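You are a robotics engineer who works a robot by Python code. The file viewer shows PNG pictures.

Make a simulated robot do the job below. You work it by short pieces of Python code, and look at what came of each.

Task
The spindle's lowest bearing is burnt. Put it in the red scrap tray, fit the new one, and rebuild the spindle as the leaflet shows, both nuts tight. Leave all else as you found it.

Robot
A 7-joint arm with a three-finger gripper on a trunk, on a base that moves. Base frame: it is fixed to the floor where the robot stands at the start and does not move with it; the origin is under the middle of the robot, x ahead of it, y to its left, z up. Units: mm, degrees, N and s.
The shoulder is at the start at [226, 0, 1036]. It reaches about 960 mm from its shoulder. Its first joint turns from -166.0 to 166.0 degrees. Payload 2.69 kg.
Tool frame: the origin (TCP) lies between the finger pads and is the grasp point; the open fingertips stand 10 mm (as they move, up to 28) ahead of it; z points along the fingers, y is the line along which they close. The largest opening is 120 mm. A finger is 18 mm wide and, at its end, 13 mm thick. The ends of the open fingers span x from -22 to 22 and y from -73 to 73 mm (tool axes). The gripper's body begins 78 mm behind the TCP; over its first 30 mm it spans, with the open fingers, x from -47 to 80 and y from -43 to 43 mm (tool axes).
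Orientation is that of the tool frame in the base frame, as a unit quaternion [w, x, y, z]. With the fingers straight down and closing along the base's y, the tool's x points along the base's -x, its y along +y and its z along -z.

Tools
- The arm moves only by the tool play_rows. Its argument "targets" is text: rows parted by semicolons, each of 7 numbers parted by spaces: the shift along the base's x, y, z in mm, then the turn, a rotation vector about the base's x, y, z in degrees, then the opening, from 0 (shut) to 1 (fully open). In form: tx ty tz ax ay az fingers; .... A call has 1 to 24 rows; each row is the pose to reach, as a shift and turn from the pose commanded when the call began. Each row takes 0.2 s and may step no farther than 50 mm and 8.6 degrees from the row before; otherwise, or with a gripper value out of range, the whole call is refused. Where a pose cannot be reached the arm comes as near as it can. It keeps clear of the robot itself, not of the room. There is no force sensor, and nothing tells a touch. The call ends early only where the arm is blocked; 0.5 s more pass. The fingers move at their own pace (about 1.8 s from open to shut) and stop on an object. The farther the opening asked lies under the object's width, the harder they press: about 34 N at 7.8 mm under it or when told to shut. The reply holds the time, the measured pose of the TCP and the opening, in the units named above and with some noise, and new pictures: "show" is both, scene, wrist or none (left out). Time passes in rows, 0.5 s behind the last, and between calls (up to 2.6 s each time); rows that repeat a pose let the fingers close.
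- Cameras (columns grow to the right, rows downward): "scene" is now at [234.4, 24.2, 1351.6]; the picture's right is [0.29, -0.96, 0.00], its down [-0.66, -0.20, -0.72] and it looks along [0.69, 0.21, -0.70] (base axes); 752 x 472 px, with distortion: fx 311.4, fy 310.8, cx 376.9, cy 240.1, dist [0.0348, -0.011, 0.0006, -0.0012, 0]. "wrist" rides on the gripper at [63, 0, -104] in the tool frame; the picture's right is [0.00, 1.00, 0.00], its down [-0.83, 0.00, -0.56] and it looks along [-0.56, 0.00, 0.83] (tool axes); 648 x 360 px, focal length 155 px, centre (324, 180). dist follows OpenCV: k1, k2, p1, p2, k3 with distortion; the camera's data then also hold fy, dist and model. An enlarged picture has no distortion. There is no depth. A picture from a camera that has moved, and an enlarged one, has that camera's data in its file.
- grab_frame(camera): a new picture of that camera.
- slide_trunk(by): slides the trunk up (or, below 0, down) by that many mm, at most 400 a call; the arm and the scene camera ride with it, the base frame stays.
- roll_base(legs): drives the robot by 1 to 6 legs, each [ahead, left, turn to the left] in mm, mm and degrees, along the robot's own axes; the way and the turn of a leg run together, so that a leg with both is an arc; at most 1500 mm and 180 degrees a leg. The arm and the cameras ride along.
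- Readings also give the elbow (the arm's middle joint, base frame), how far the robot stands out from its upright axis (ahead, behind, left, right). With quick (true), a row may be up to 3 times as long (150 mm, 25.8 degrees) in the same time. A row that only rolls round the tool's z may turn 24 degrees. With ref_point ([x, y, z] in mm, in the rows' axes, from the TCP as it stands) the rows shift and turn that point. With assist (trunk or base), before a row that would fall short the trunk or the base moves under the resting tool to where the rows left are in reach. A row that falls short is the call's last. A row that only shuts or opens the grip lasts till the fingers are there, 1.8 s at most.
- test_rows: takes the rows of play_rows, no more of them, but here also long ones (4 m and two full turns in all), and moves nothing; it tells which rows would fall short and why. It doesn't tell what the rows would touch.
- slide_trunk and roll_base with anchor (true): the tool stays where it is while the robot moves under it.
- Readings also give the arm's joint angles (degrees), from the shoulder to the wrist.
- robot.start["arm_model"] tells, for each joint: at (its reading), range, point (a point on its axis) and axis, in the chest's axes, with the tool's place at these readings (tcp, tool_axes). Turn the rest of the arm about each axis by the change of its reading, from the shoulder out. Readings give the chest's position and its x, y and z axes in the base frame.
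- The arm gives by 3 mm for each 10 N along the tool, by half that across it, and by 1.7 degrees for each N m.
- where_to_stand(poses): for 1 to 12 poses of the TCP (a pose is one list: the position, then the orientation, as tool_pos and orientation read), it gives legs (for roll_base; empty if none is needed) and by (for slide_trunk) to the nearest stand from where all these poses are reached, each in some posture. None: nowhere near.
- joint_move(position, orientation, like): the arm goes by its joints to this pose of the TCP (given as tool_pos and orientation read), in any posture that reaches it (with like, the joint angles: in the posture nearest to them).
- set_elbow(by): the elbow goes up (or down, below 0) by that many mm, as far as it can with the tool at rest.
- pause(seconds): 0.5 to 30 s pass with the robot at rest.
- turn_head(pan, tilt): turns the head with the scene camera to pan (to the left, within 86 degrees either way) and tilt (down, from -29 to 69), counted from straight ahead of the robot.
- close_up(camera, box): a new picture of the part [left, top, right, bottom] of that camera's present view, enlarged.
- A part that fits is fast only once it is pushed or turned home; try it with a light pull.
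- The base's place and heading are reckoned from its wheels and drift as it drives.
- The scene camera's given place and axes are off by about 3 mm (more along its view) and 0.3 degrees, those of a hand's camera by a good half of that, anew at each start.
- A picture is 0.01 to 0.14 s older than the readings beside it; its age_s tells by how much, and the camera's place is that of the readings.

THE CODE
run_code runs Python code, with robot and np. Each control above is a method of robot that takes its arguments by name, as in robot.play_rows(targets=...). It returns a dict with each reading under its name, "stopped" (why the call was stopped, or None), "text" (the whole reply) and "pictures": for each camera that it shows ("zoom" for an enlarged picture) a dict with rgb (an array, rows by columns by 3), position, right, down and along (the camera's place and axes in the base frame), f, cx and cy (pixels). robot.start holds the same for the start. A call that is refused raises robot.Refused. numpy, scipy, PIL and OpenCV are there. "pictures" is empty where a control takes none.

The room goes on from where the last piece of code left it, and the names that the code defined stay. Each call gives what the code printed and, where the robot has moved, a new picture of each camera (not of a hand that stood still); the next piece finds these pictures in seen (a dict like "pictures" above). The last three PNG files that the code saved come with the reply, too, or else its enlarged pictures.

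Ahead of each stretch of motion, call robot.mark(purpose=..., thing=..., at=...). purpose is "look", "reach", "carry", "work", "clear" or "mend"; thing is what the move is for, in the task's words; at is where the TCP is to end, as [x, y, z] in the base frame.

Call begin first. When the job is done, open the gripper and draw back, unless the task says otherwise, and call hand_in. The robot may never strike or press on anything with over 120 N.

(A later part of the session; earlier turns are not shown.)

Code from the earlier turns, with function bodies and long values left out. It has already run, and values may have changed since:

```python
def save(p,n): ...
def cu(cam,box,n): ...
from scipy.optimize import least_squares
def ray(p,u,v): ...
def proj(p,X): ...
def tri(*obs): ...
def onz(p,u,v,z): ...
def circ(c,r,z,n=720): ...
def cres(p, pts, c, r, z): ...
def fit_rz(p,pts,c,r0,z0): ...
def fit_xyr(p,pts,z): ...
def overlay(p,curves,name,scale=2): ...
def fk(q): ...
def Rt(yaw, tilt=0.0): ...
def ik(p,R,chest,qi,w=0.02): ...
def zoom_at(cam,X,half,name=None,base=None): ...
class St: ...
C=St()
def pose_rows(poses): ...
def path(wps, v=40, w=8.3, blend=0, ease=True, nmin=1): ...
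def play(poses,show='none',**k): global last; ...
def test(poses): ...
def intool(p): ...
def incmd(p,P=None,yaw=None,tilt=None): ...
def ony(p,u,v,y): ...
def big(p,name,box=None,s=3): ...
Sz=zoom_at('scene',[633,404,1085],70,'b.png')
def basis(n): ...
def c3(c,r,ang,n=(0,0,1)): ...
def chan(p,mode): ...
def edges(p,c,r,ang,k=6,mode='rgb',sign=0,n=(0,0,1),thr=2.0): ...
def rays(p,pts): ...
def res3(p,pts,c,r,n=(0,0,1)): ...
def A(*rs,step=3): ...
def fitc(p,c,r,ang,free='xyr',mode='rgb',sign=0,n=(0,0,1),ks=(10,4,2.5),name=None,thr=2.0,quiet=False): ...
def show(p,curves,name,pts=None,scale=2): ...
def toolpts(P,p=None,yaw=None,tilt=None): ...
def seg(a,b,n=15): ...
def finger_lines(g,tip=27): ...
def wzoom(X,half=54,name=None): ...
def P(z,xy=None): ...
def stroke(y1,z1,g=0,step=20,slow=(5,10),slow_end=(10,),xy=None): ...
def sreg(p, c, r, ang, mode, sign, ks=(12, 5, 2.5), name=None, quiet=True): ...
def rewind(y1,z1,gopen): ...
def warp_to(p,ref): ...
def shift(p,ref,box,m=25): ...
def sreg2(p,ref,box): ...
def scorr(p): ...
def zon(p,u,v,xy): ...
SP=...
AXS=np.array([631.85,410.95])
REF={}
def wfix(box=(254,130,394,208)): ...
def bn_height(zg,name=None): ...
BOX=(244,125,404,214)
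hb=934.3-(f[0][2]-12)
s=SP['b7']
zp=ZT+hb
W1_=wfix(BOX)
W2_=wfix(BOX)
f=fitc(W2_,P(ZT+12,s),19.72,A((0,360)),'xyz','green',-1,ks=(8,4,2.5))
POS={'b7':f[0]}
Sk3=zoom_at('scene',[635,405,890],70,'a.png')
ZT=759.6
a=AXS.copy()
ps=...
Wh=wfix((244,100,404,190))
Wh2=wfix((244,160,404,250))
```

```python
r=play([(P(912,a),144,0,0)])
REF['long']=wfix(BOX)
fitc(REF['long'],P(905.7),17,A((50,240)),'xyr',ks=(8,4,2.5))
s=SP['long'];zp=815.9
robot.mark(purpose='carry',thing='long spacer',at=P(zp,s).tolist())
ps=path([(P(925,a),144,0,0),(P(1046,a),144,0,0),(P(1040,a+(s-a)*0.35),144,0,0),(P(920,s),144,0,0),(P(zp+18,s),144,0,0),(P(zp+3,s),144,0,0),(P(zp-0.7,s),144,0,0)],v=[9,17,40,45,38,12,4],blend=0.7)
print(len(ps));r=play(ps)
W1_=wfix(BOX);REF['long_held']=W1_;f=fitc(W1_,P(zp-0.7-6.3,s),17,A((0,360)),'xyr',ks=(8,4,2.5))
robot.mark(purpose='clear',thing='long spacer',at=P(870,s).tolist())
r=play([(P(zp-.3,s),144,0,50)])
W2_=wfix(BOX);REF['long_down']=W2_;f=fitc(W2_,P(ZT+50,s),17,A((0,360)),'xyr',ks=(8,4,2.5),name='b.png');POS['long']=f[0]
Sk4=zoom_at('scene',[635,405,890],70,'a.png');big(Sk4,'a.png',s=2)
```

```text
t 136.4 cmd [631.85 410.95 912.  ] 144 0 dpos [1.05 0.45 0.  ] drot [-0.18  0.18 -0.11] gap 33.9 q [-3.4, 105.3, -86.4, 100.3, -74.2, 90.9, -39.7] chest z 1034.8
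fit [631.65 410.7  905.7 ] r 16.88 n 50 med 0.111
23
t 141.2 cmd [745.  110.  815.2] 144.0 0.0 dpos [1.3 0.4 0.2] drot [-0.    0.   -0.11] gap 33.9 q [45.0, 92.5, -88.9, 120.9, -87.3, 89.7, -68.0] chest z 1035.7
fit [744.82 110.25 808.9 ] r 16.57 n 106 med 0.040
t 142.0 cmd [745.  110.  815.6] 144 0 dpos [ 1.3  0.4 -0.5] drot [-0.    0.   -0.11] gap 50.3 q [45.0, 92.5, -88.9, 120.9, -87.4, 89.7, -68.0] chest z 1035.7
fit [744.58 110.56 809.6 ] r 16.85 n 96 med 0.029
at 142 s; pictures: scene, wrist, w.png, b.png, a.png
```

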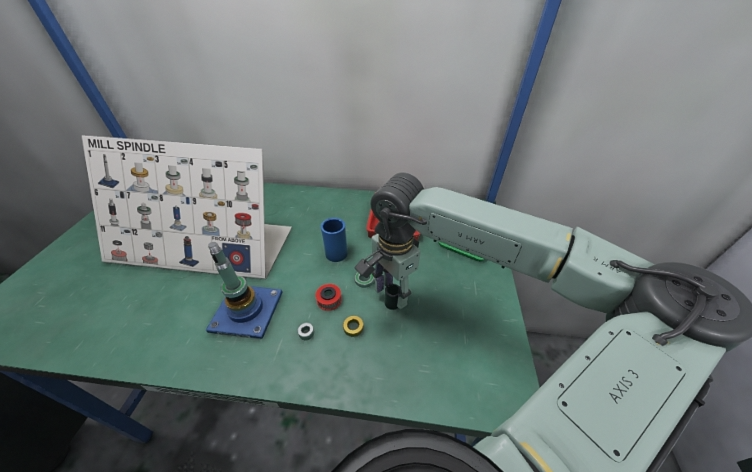

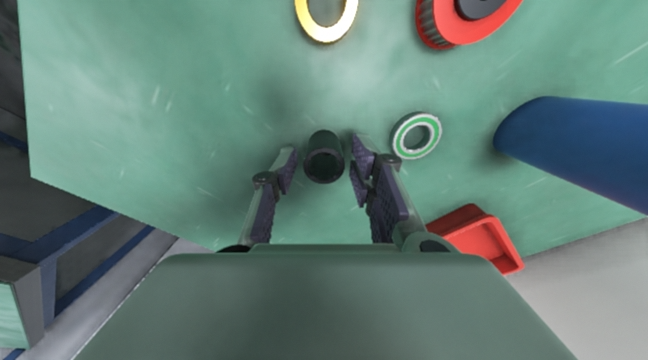

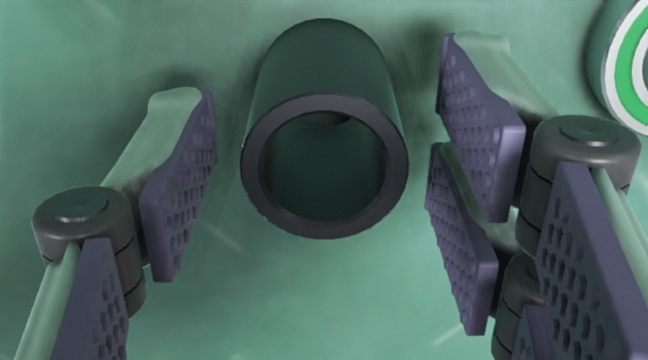

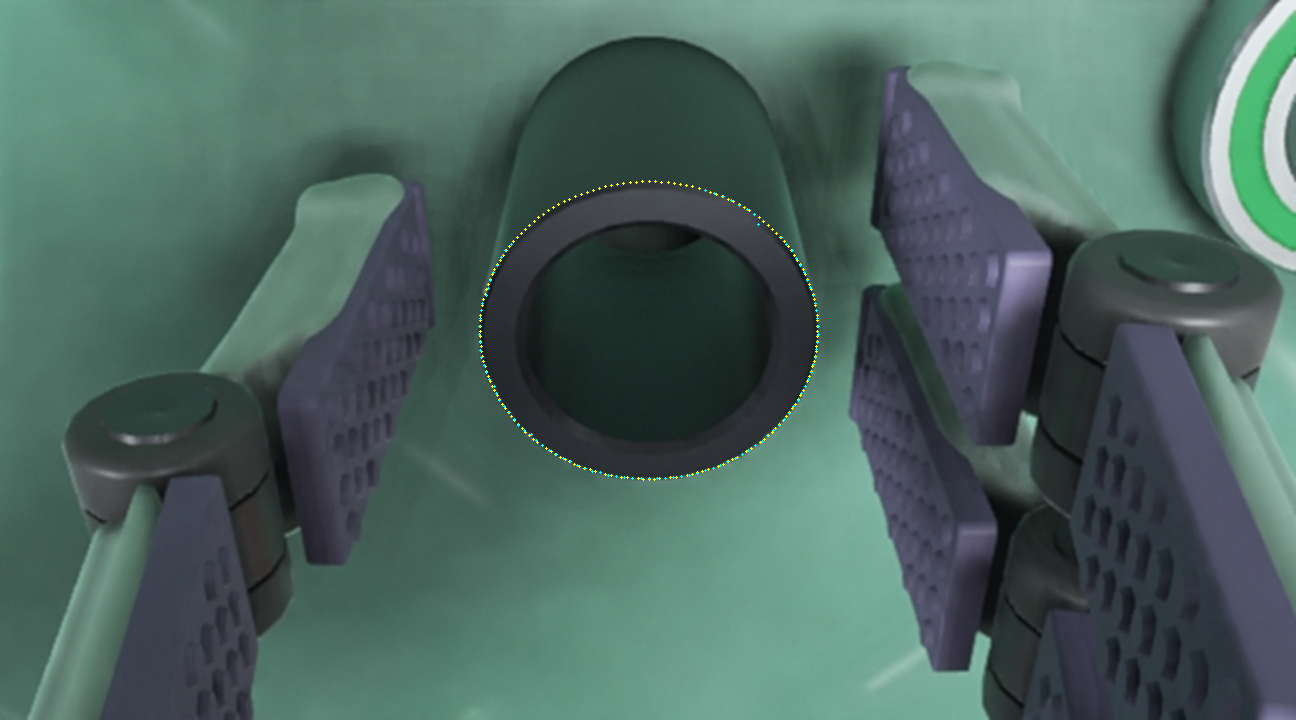

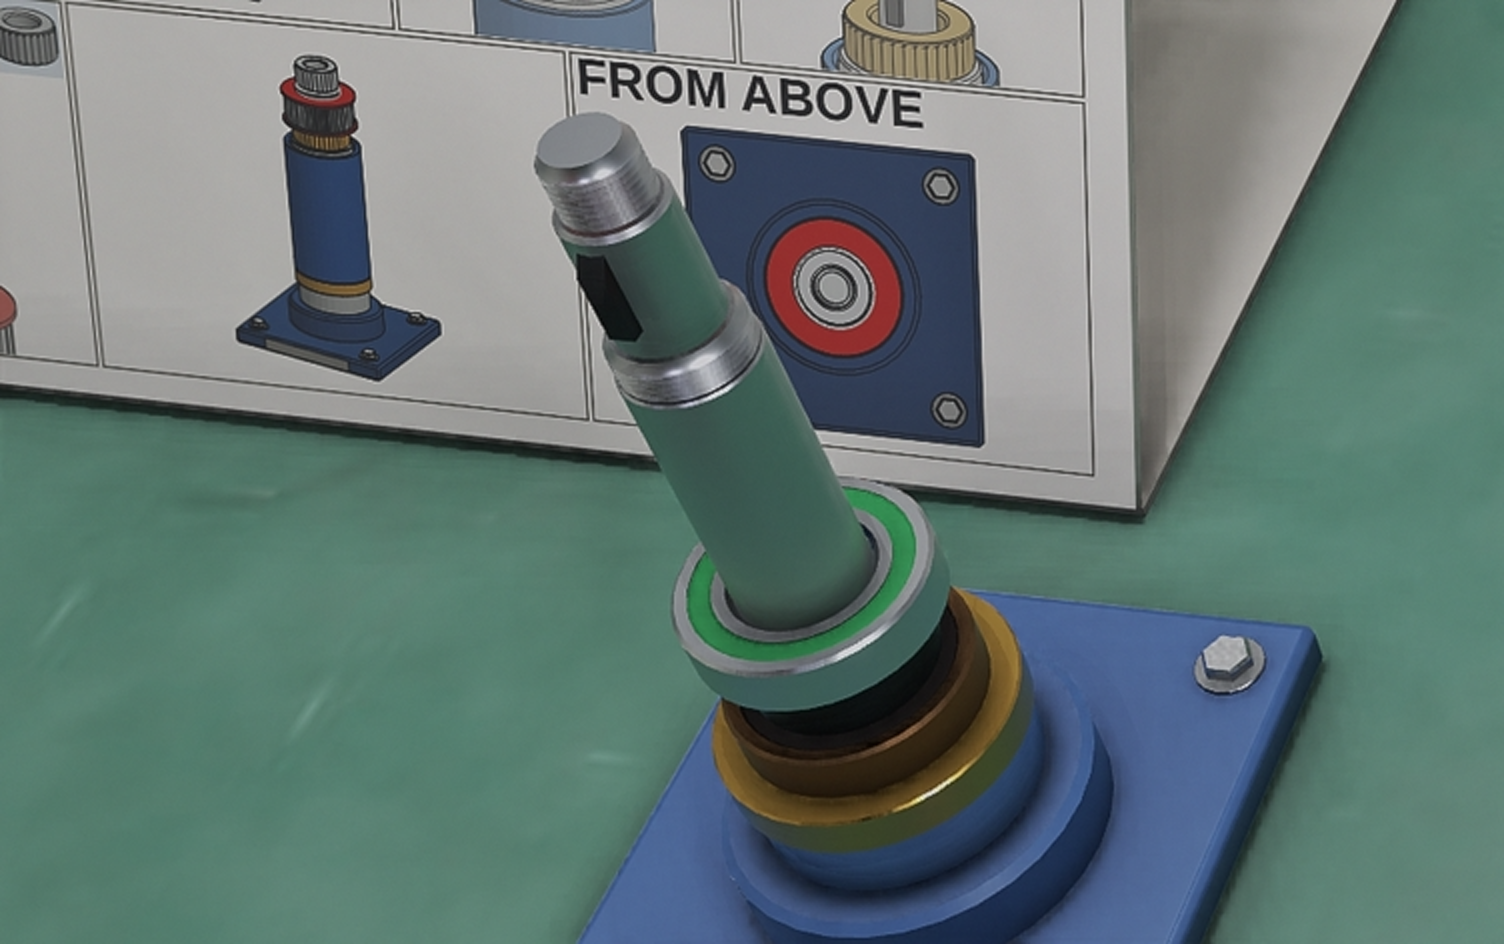

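```python
def cam_in_tool(p,Pc,yaw,tilt=0):
    R=Rt(yaw,tilt);d=dict(p);d['position']=R.T@(np.array(p['position'])-Pc)
    for k in('right','down','along'): d[k]=R.T@np.array(p[k])
    return d
Gt=cam_in_tool(scorr(Sz),np.array([632.5,402.5,1040]),-55)
print(Gt['position'])
for nm,u,v,ys in[('screw fl',440,357,(43,)),('screw fr',750,309,(43,)),('screw bl',281,83,(43,)),('screw br',614,37,(43,)),('front left',395,400,(40,43)),('front edge',620,375,(40,43)),('front right',835,345,(40,43)),('back left',175,25,(40,43)),('knuckle boss',470,435,(30,35)),('black low',225,290,(15,22,30)),('black up',78,40,(15,22,30)),('black low in',310,288,(15,22,30)),('cam low',1225,57,(0,15))]:
    print(nm,[ony(Gt,u/2,v/2,y) for y in ys])
Gn=zoom_at('scene',[745,105,900],75,'a.png');big(Gn,'a.png',s=2)
Gn_t=cam_in_tool(scorr(Gn),C.p,144)
bx=lambda x0,x1,y0,y1,z:np.vstack([seg([x0,y0,z],[x1,y0,z]),seg([x1,y0,z],[x1,y1,z]),seg([x1,y1,z],[x0,y1,z]),seg([x0,y1,z],[x0,y0,z])])
show(Gn_t,[bx(-47,80,-43,43,-78),bx(-47,80,-43,43,-108),finger_lines(50)],'a.png')
```

```text
[ 143.83  445.86 -309.3 ]
screw fl [array([-16.88,  43.  , -90.13])]
screw fr [array([ 16.45,  43.  , -90.13])]
screw bl [array([ -16.99,   43.  , -125.41])]
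screw br [array([  16.31,   43.  , -125.44])]
front left [array([-24.92,  40.  , -83.91]), array([-23.67,  43.  , -85.57])]
front edge [array([ -1.19,  40.  , -82.56]), array([ -0.12,  43.  , -84.23])]
front right [array([ 22.49,  40.  , -82.04]), array([ 23.39,  43.  , -83.72])]
back left [array([ -24.7 ,   40.  , -132.06]), array([ -23.46,   43.  , -133.37])]
knuckle boss [array([-23.58,  30.  , -72.11]), array([-21.57,  35.  , -74.97])]
black low [array([-45.77,  15.  , -88.  ]), array([-42.69,  22.  , -91.59]), array([-39.17,  30.  , -95.7 ])]
black up [array([ -45.06,   15.  , -120.9 ]), array([ -42.  ,   22.  , -123.96]), array([ -38.49,   30.  , -127.46])]
black low in [array([-37.18,  15.  , -86.62]), array([-34.24,  22.  , -90.24]), array([-30.88,  30.  , -94.37])]
cam low [array([ 69.96,   0.  , -91.93]), array([ 72.44,  15.  , -99.24])]
at 142 s; pictures: a.png
```

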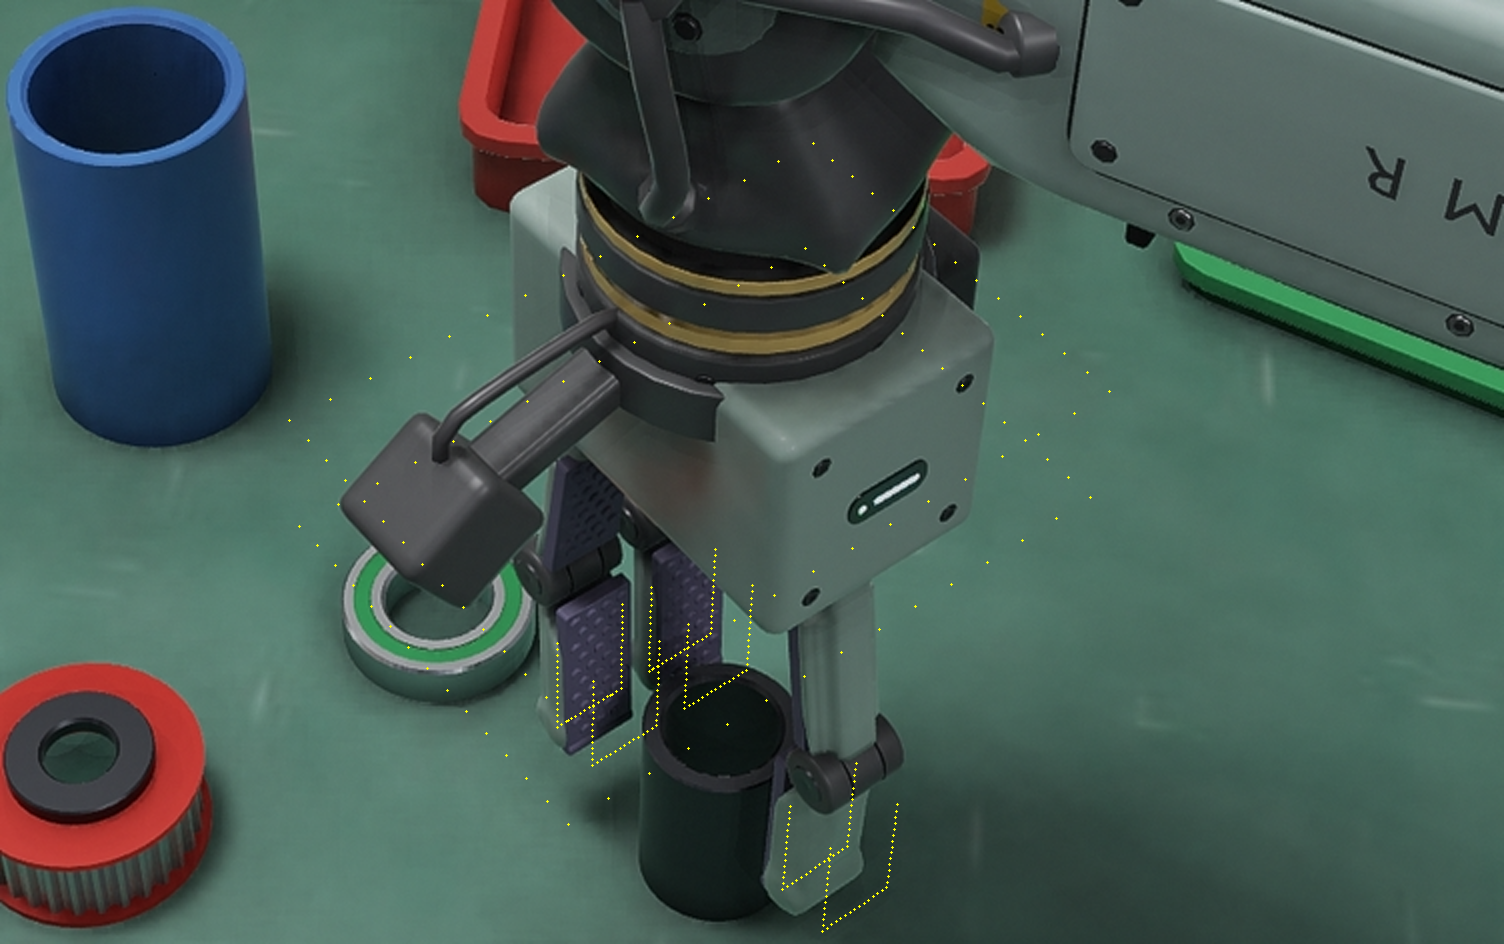

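```python
TH=33.0;TIP=27.5;X0=8.0
def tg(xy,zlow,yaw,th=TH,x0=X0,y0=0.0):
    X=np.r_[xy,zlow+(22-x0)*np.sin(np.radians(th))]
    return X-Rt(yaw,th)@np.array([x0,y0,TIP])
YT=-40
s=SP['long']
pre=tg(AXS,846.5,YT);top=tg(AXS,990,YT);print(pre,top)
wps=[(P(880,s),144,0,52),(P(1010,s+(top[:2]-s)*0.45),40,14,60),(top+[6,-25,8],-32,31,62),(top-[0,0,12],YT,TH,62),(pre,YT,TH,60)]
ps=path(wps,v=[35,45,40,22,22],w=15,blend=0.7);print(len(ps))
test(ps)
ch=np.array([244.5,-0.5,1035.6]);q=np.array(last['joint angles'])
for p,y,t,g in ps:
    q,e=ik(p,Rt(y,t),ch,q);print(p.round(0),round(y),round(t),q.round(0),round(e,1))
for nm,p,y in[('b5',tg([700,5],760,-70),-70),('short',tg([820,40],760,-70),-70),('red',tg([1010,172],770,-90),-90),('new',tg([1007,-28],765,-100),-100),('new',tg([1007,-28],765,-115),-115)]:
    q2,e=ik(p,Rt(y,TH),ch,q);print(nm,q2.round(0),round(e,1),(fk(q2)[2][3]+ch).round(0))
```

```text
[638.18 405.64 881.55] [ 638.18  405.64 1025.05]
23
every row is in reach
[745. 110. 832.] 144 0 [ 45.  94. -87. 121. -85.  91. -68.] 0.0
[745. 111. 865.] 143 0 [ 45.  96. -83. 120. -82.  93. -67.] 0.0
[741. 121. 890.] 135 1 [ 43.  99. -81. 120. -79.  94. -58.] 0.0
[734. 139. 909.] 121 3 [ 40. 103. -80. 119. -76.  94. -41.] 0.0
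[728. 158. 926.] 107 5 [ 36. 107. -80. 117. -73.  95. -24.] 0.0
[721. 176. 944.] 92 7 [ 32. 111. -81. 114. -68.  96.  -9.] 0.0
[715. 194. 962.] 78 9 [ 28. 115. -82. 110. -63.  97.   5.] 0.0
[708. 213. 980.] 64 11 [ 25. 118. -84. 106. -58.  98.  18.] 0.0
[701. 231. 998.] 49 13 [ 21. 121. -86. 101. -52.  99.  31.] 0.0
[ 693.  253. 1011.] 35 15 [ 18. 123. -89.  96. -47.  99.  44.] 0.0
[ 683.  279. 1016.] 21 18 [ 14. 123. -91.  92. -42.  98.  57.] 0.0
[ 673.  306. 1021.] 7 22 [ 12. 123. -92.  90. -36.  96.  70.] 0.0
[ 662.  333. 1025.] -7 25 [ 11. 123. -93.  89. -32.  91.  83.] 0.0
[ 652.  360. 1030.] -21 28 [ 11. 123. -93.  90. -29.  84.  96.] 0.0
[ 644.  383. 1028.] -32 31 [ 12. 123. -92.  93. -27.  77. 107.] 0.0
[ 640.  399. 1016.] -38 32 [ 12. 123. -93.  95. -27.  71. 111.] 0.0
[638. 406. 998.] -40 33 [ 11. 122. -95.  96. -28.  67. 113.] 0.0
[638. 406. 977.] -40 33 [ 11. 121. -97.  98. -29.  65. 113.] 0.0
[638. 406. 956.] -40 33 [ 11. 120. -98.  99. -30.  63. 112.] 0.0
[638. 406. 935.] -40 33 [  11.  118. -100.  100.  -32.   61.  112.] 0.0
[638. 406. 913.] -40 33 [  10.  117. -102.  101.  -33.   59.  111.] 0.0
[638. 406. 892.] -40 33 [   9.  115. -104.  101.  -35.   57.  111.] 0.0
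[638. 406. 882.] -40 33 [   9.  115. -105.  101.  -35.   56.  111.] 0.0
b5 [  70.  114. -113.  120.  -38.   53.   89.] 0.0 [ 489. -303. 1171.]
short [  53.  108. -114.   97.  -37.   61.   89.] 0.0 [ 580. -258. 1133.]
red [  22.  100. -115.   57.  -35.   62.  107.] 0.0 [ 687. -107. 1080.]
new [  41.  100. -115.   59.  -34.   64.  101.] 0.0 [ 635. -210. 1083.]
new [  45.  106. -119.   72.  -33.   49.  116.] 0.0 [ 616. -226. 1115.]
at 142 s; pictures: scene, wrist
```

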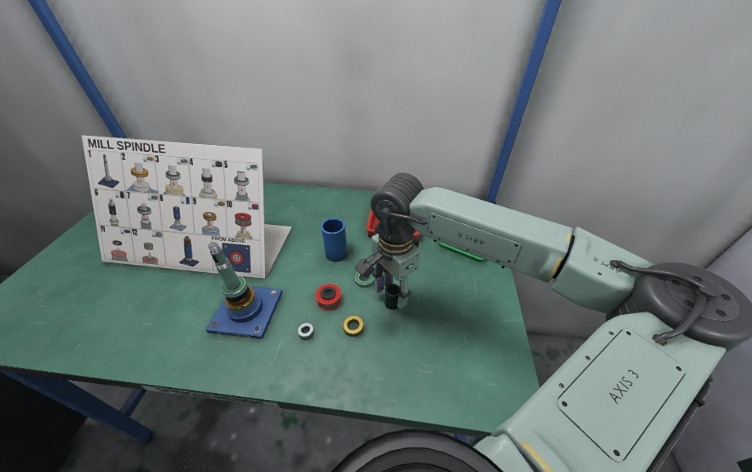

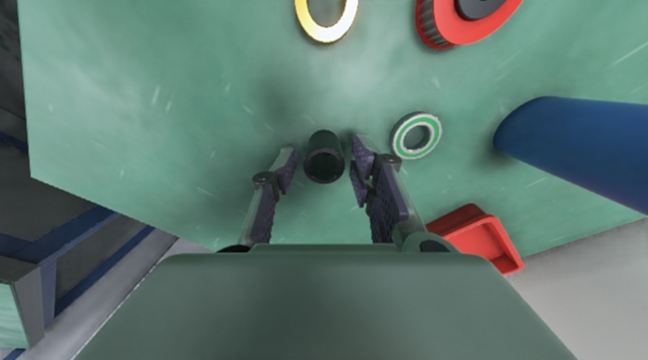

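```python
robot.mark(purpose='reach',thing='middle bearing',at=tg(AXS,843.7,YT).tolist())
wps[-1]=(tg(AXS,856,YT),YT,TH,58)
ps=path(wps,v=[35,45,40,22,22],w=15,blend=0.7)
r=play(ps,quick=True)
Wt=wfix((234,105,414,205))
fitc(Wt,P(855.7),19.72,A((-160,80)),'xyz','green',-1,ks=(10,4,2.5),name='b.png')
St1=zoom_at('scene',[650,392,915],85,'a.png');big(St1,'a.png',s=2)
```

```text
t 146.9 cmd [638.18 405.64 891.05] -40.0 33.0 dpos [1.12 0.26 0.45] drot [-0.17  0.11 -0.21] gap 58.4 q [11.4, 101.0, -91.0, 101.1, -52.1, 67.1, 123.2] chest z 1033.4
fit [632.18 411.4  855.63] r 19.72 n 80 med 0.053
at 147 s; pictures: scene, wrist, w.png, b.png, a.png
```

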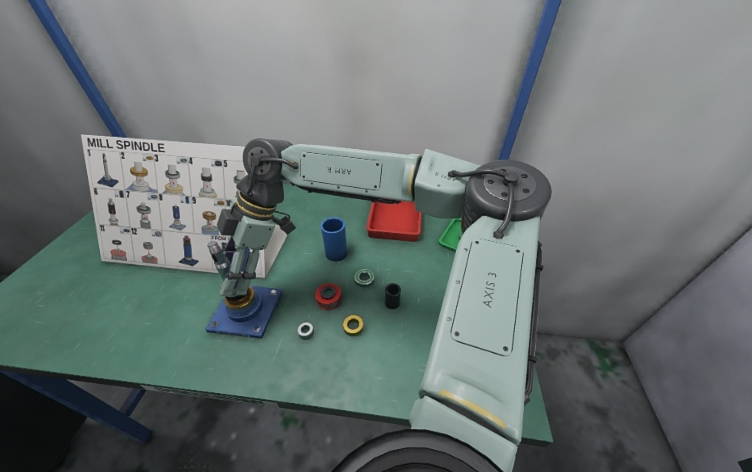

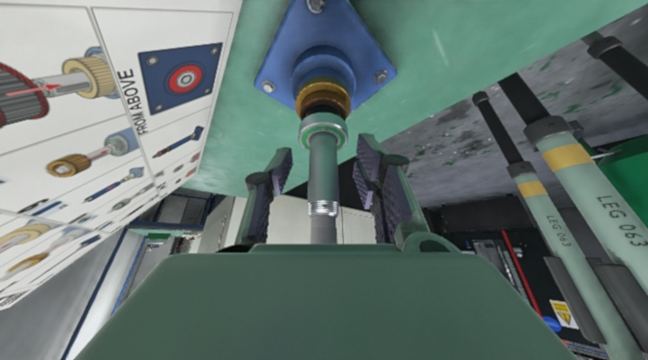

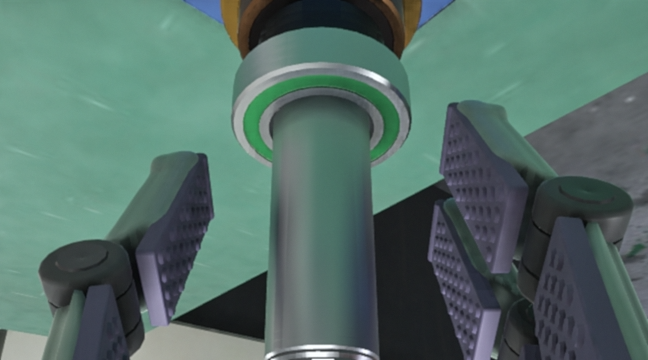

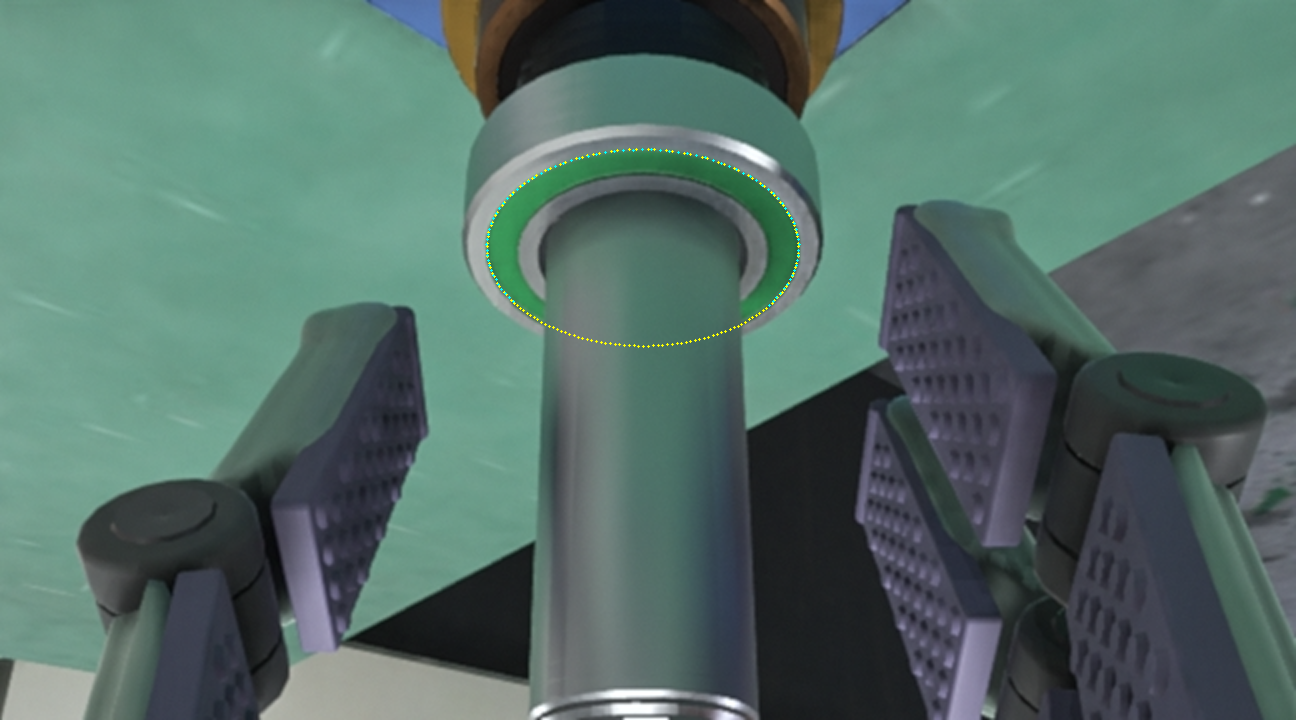

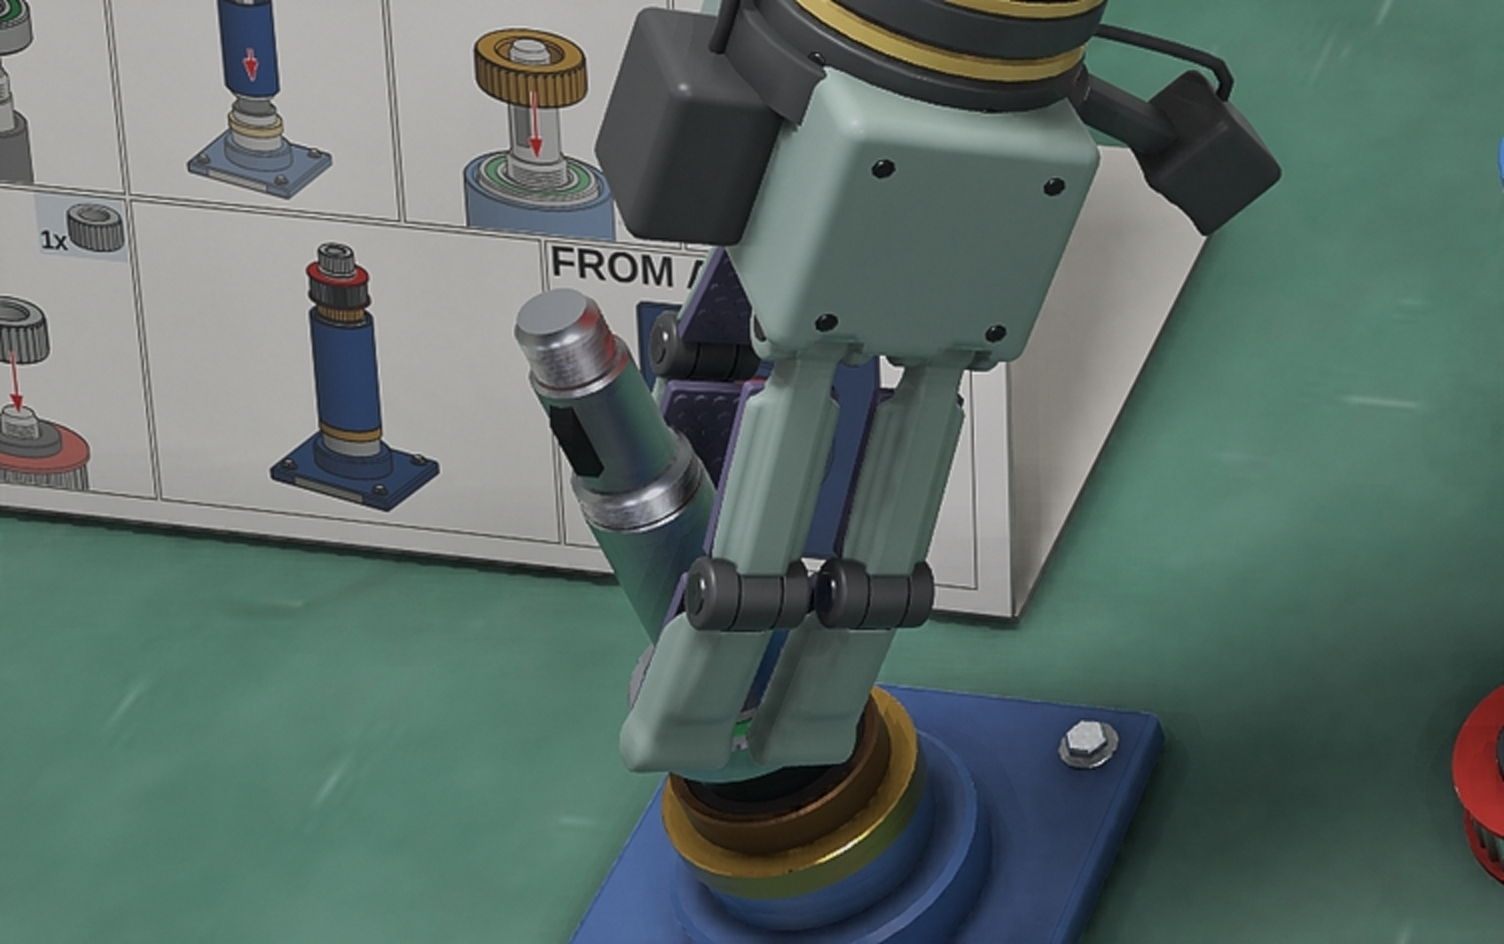

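```python
Tt=intool(Wt)
for nm,u,v,y in[('dbl low',896,206,29.2),('dbl in',880,344,29.2),('sgl low',412,307,-29.2),('sgl up',427,435,-29.2),('dbl2 in',870,403,29.2),('dbl2 out',856,520,29.2)]:
    X=ony(Tt,u/2,v/2,y);print(nm,X,toolpts(X)[0])
Wt2=wfix((264,62,384,140));big(Wt2,'a.png',s=2)
c5=np.array([632.1,411.3])
for nm,z,r_,ang in[('b5 bottom',844.3,23,(-100,20)),('b3 top',827.2,22.8,(-120,40)),('b3 bottom',815.7,23,(-100,20)),('ring top',815,28.3,(-110,30)),('ring bottom',805,28.5,(-100,20))]:
    print(nm,end=' ');fitc(Wt2,P(z,c5),r_,A(ang),'z',ks=(7,3,2))
show(Wt2,[c3(P(z,c5),r_,A((-130,50),step=5)) for z,r_ in[(855.7,23),(843.7,23),(827.7,17),(827.7,23),(815.7,23),(815.7,28.5),(805.7,28.5)]],'b.png')
```

```text
dbl low [21.65 29.2  26.09] [622.44 380.73 857.37]
dbl in [ 4.55 29.2  25.48] [611.71 389.73 867.2 ]
sgl low [  8.58 -29.2   27.6 ] [650.95 433.04 863.23]
sgl up [ -9.18 -29.2   27.07] [639.76 442.43 873.34]
dbl2 in [-4.43 29.2  27.03] [605.29 395.11 870.79]
dbl2 out [-22.43  29.2   26.78] [593.83 404.74 880.8 ]
b5 bottom fit [632.1 411.3 845. ] r 23.00 n 40 med 0.042
b3 top fit [632.1  411.3  827.62] r 22.80 n 53 med 0.050
b3 bottom fit [632.1  411.3  817.72] r 23.00 n 36 med 0.051
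ring top fit [632.1  411.3  816.41] r 28.30 n 47 med 0.084
ring bottom fit [632.1  411.3  808.08] r 28.50 n 40 med 0.083
at 147 s; pictures: w.png, a.png, b.png
```

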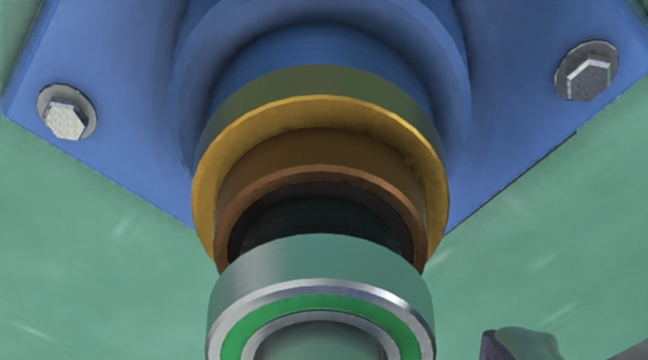

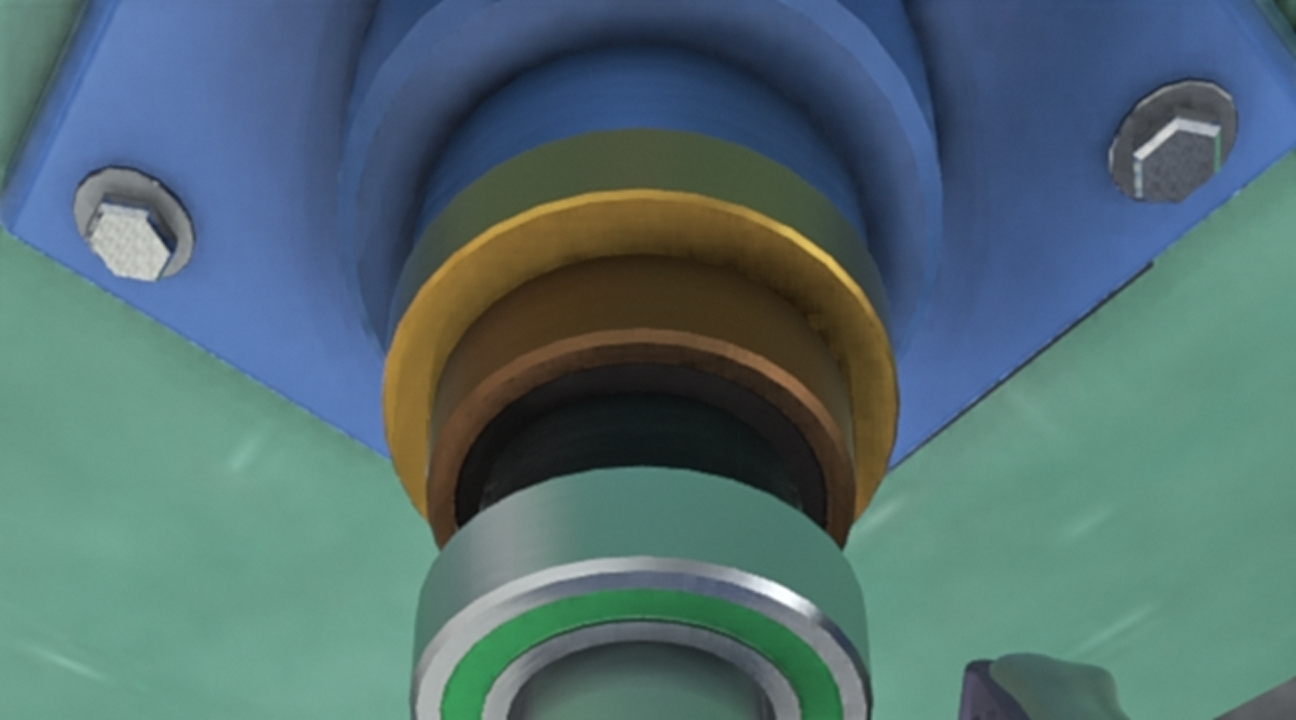

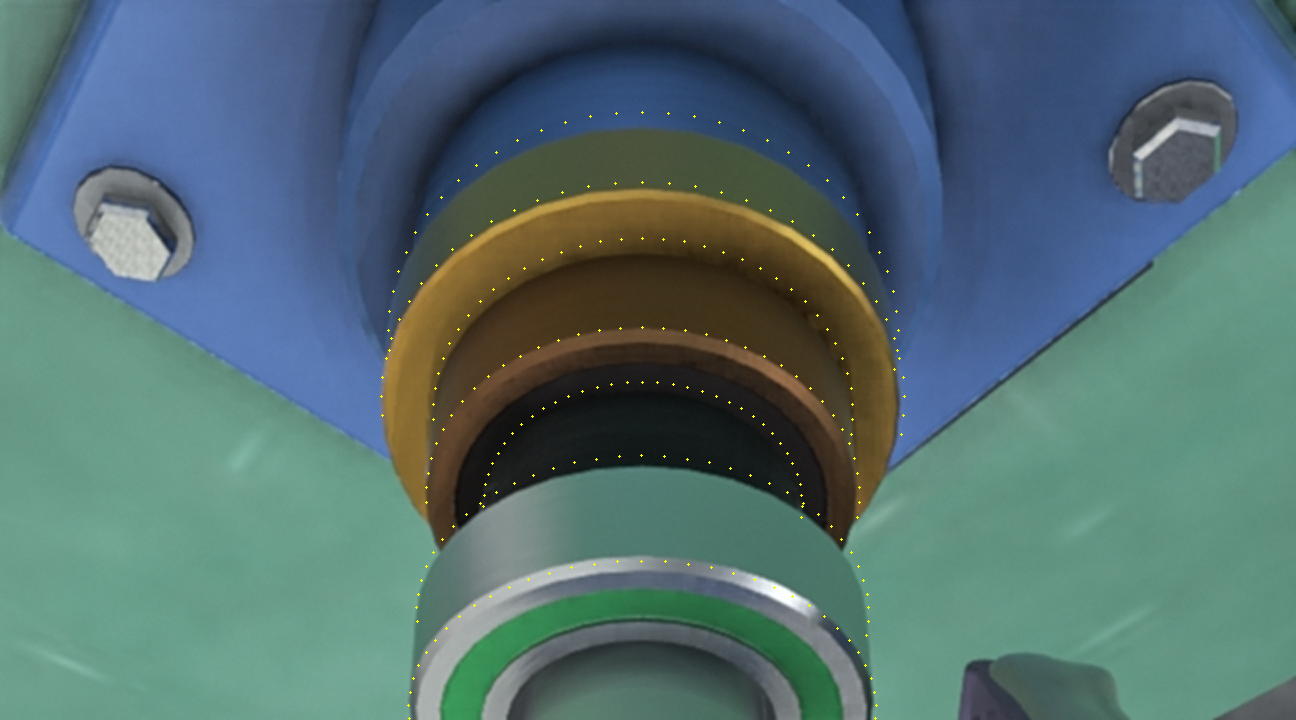

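```python
TH=31.0;X0=7.5
def tg(xy,zlow,yaw,th=None,x0=None,y0=0.0):
    th=TH if th is None else th;x0=X0 if x0 is None else x0
    X=np.r_[xy,zlow+(22-x0)*np.sin(np.radians(th))]
    return X-Rt(yaw,th)@np.array([x0,y0,TIP])
AXT=np.array([632.1,411.3])
g5=tg(AXT,843.2,YT)
r=play([(tg(AXT,850,YT,32),YT,32,55),(g5+[0,0,1.5],YT,TH,52),(g5,YT,TH,50),(g5,YT,TH,0)])
BT=(254,105,394,183)
REF['b5']=wfix(BT)
f=fitc(REF['b5'],P(855.7,AXT),19.72,A((-150,70)),'xyz','green',-1,ks=(10,4,2.5));big(REF['b5'],'b.png',s=2)
St2=zoom_at('scene',[650,392,905],85,'a.png')
```

```text
t 148.5 cmd [638.03 406.33 878.1 ] -40 31.0 dpos [ 2.37  0.47 -0.5 ] drot [ 0.15  0.1  -0.35] gap 45.9 q [10.7, 101.4, -92.6, 101.5, -53.7, 66.2, 123.7] chest z 1033.4
fit [632.38 410.76 855.42] r 19.72 n 74 med 0.040
at 149 s; pictures: scene, wrist, w.png, b.png, a.png
```

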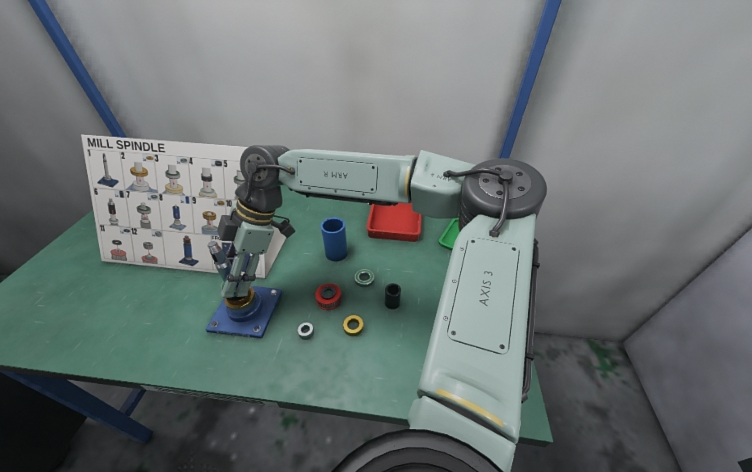

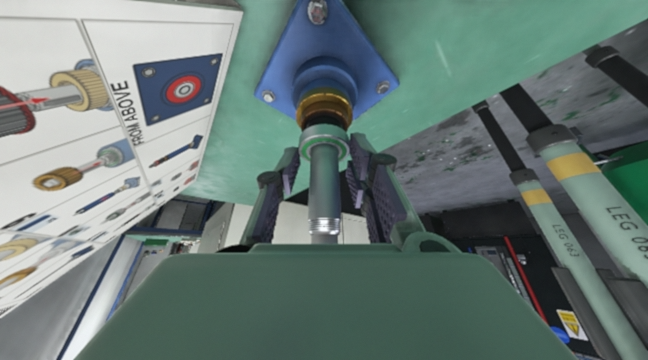

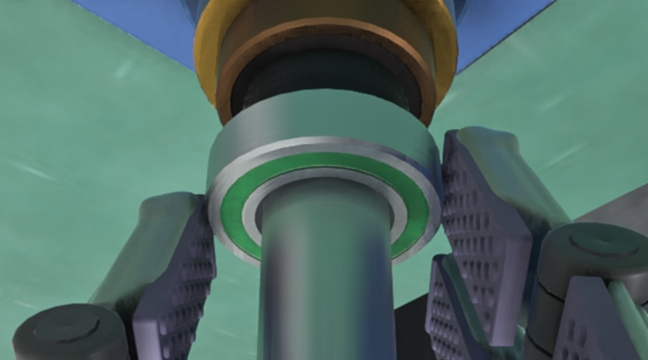

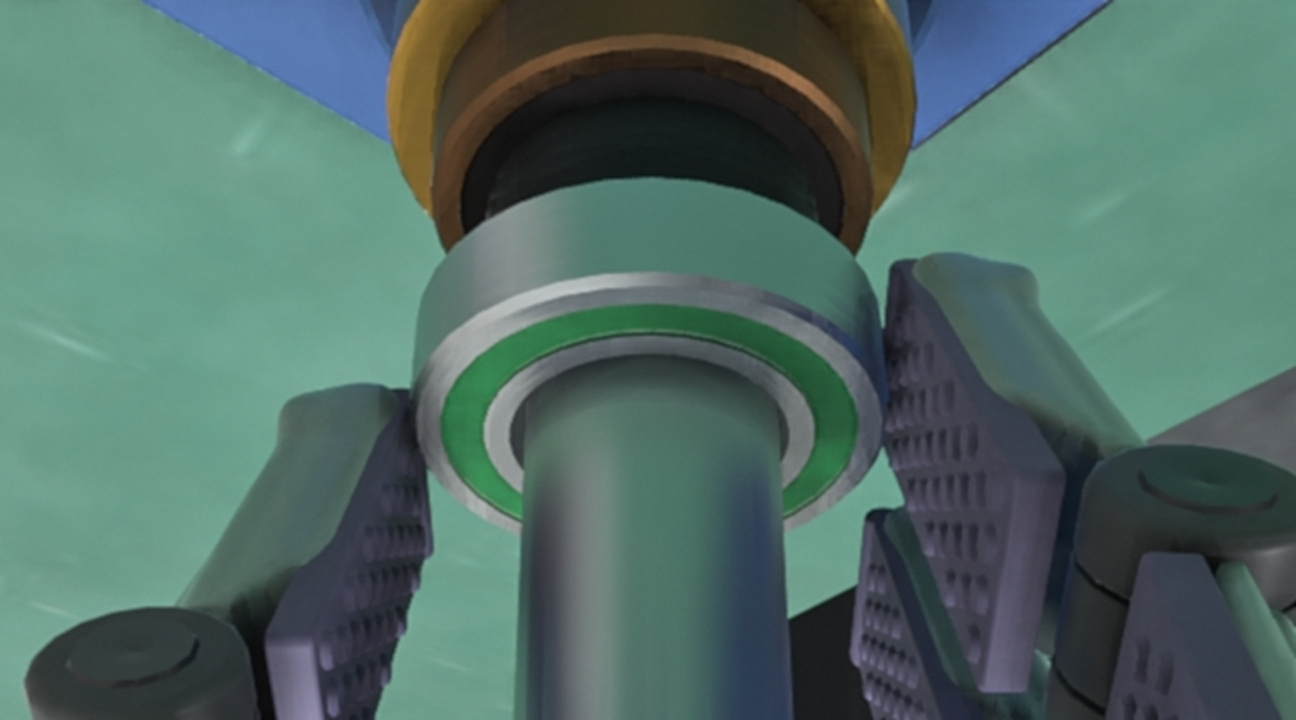

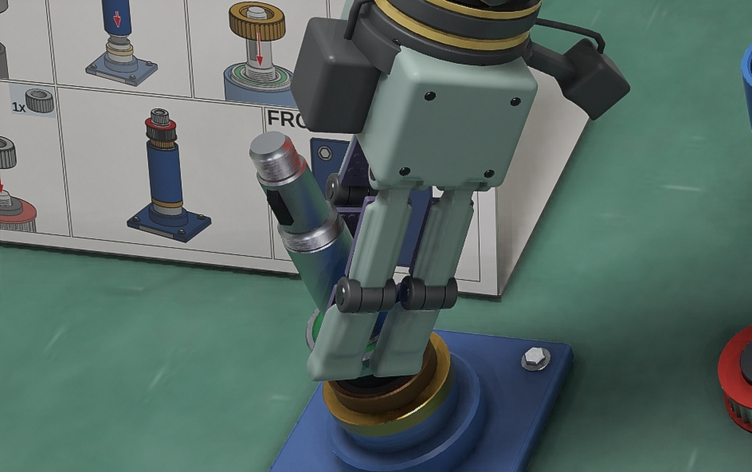

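```python
SP['b5']=np.array([700.,10]);SP['short']=np.array([825.,45])
YP=-70
robot.mark(purpose='carry',thing='middle bearing',at=tg(SP['b5'],ZT,YP).tolist())
def fitn(p,c,r,ang,mode='green',sign=-1,ks=(10,4,2.5),name=None,n0=(0,0)):
    x=np.r_[c,n0].astype(float)
    for k in ks:
        pts=edges(p,x[:3],r,ang,k,mode,sign,(x[3],x[4],1))
        s_=least_squares(lambda x:res3(p,pts,x[:3],r,(x[3],x[4],1)),x,loss='cauchy',f_scale=.1,x_scale=[1,1,1,.02,.02]);x=s_.x
    print('fit',x[:3],'tilt deg',np.degrees(x[3:]),'n',len(pts),'med %.3f'%np.median(np.abs(s_.fun)))
    if name: show(p,[c3(x[:3],r,A((0,360),step=2),(x[3],x[4],1))],name,pts)
    return x
fitn(REF['b5'],[632.38,410.76,855.42],19.72,A((-150,70)))
up=g5+[0,0,140]
r=play(path([(g5+[0,0,10],YT,TH,0),(up,YT,TH,0)],v=[6,14]))
REF['b5_up']=wfix(BT)
x=fitn(REF['b5_up'],[632.38,410.76,855.42+140],19.72,A((0,360)),name='b.png')
REF['b5_scene']=zoom_at('scene',[640,400,985],55,'a.png')
```

```text
fit [632.54 410.62 855.45] tilt deg [-0.48  0.35] n 74 med 0.009
t 151.3 cmd [ 638.03  406.33 1018.1 ] -40.0 31.0 dpos [ 1.87  1.07 -0.7 ] drot [ 0.11  0.23 -0.2 ] gap 45.9 q [10.3, 111.0, -81.6, 94.4, -43.1, 77.5, 125.6] chest z 1033.4
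fit [632.71 410.47 995.53] tilt deg [-0.66  0.53] n 120 med 0.009
at 151 s; pictures: scene, wrist, w.png, b.png, a.png
```

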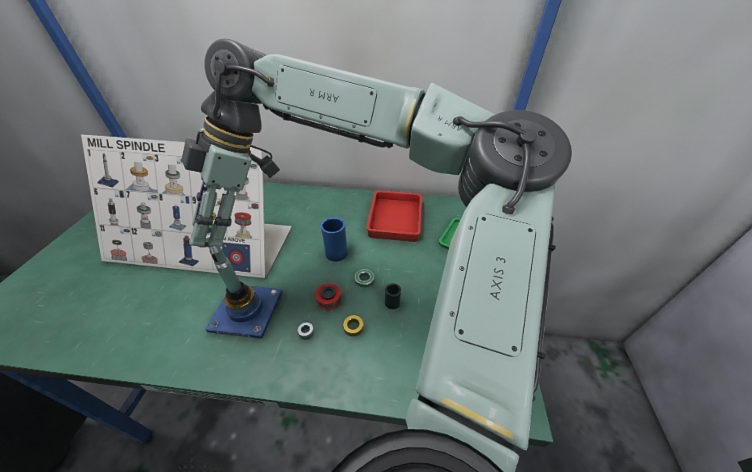

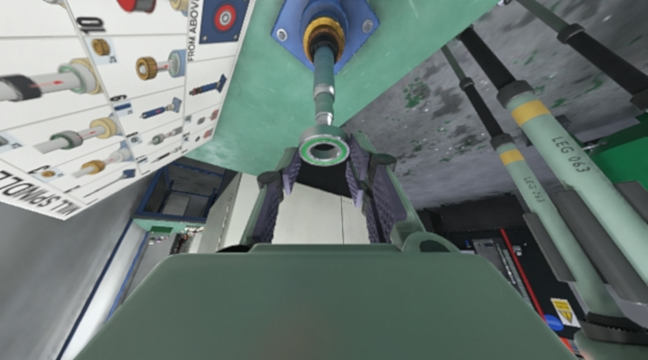

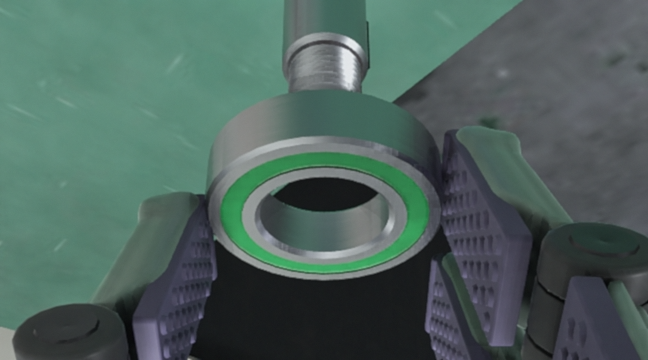

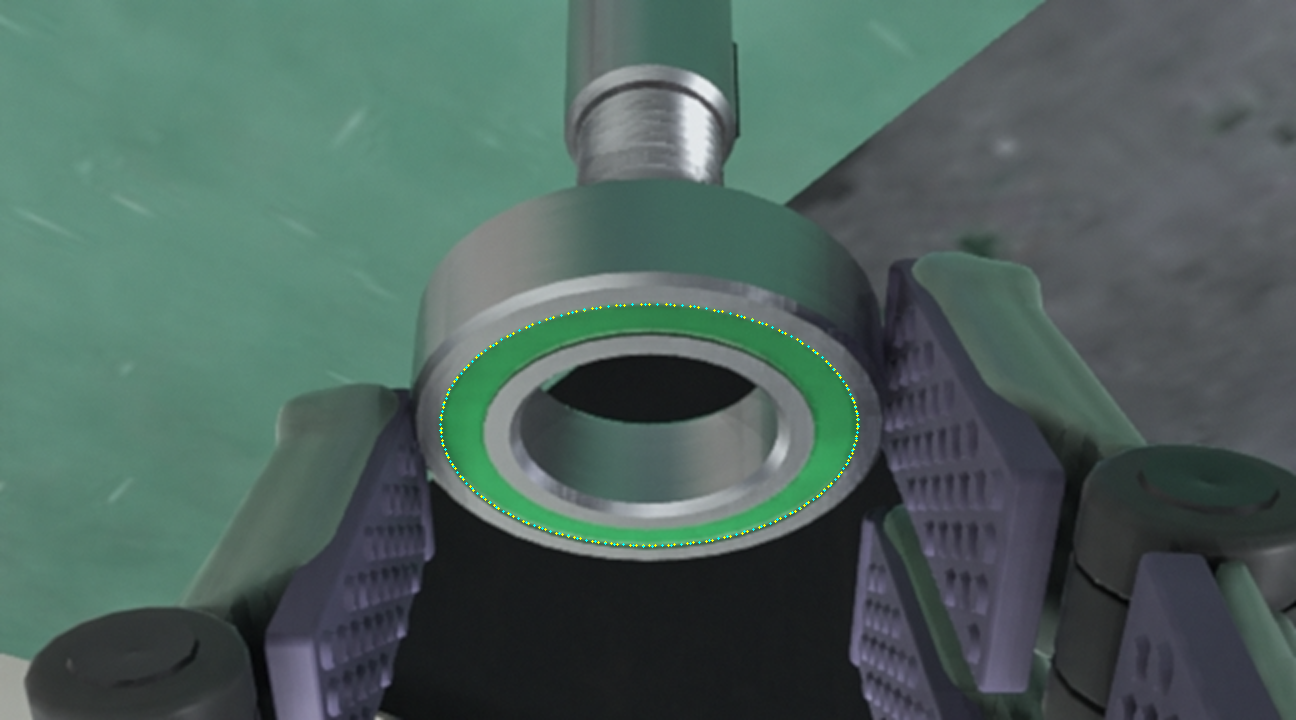

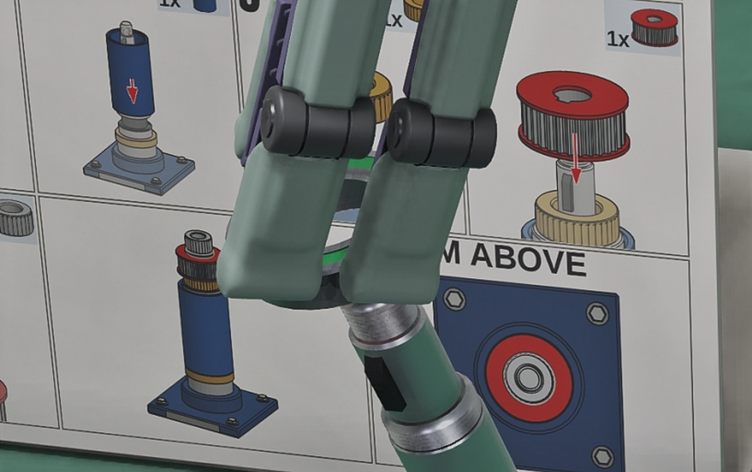

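```python
s=SP['b5'];e=tg(s,ZT-0.6,YP)
ps=path([(up+(e-up)*[.4,.4,0],-52,TH,0),(e+[0,0,110],YP,TH,0),(e+[0,0,18],YP,TH,0),(e+[0,0,3],YP,TH,0),(e,YP,TH,0)],v=[36,45,36,12,4],blend=0.9)
print(len(ps));r=play(ps)
W1_=wfix(BT);x=fitn(W1_,P(ZT+11.6,s),19.72,A((0,360)))
robot.mark(purpose='clear',thing='middle bearing',at=(e+[0,0,50]).tolist())
r=play([(e+[0,0,.3],YP,TH,58)])
W2_=wfix(BT);x=fitn(W2_,P(ZT+11.6,s),19.72,A((0,360)),name='b.png');POS['b5']=x[:3]
Sk5=zoom_at('scene',[635,405,835],45,'a.png')
```

```text
17
t 155.0 cmd [702.65   2.73 793.9 ] -70.0 31.0 dpos [1.45 0.57 0.2 ] drot [-0.27  0.01  0.21] gap 45.9 q [75.7, 88.8, -95.4, 120.8, -64.9, 74.0, 110.0] chest z 1036.0
fit [700.02   9.25 771.14] tilt deg [-0.31  0.74] n 120 med 0.003
t 155.6 cmd [702.65   2.73 794.2 ] -70 31.0 dpos [0.95 0.07 0.7 ] drot [-0.28  0.05  0.06] gap 58.0 q [75.6, 88.8, -95.5, 120.7, -64.9, 74.0, 110.0] chest z 1035.8
fit [700.46   9.6  771.52] tilt deg [-0.36  0.2 ] n 120 med 0.001
at 156 s; pictures: scene, wrist, w.png, b.png, a.png
```

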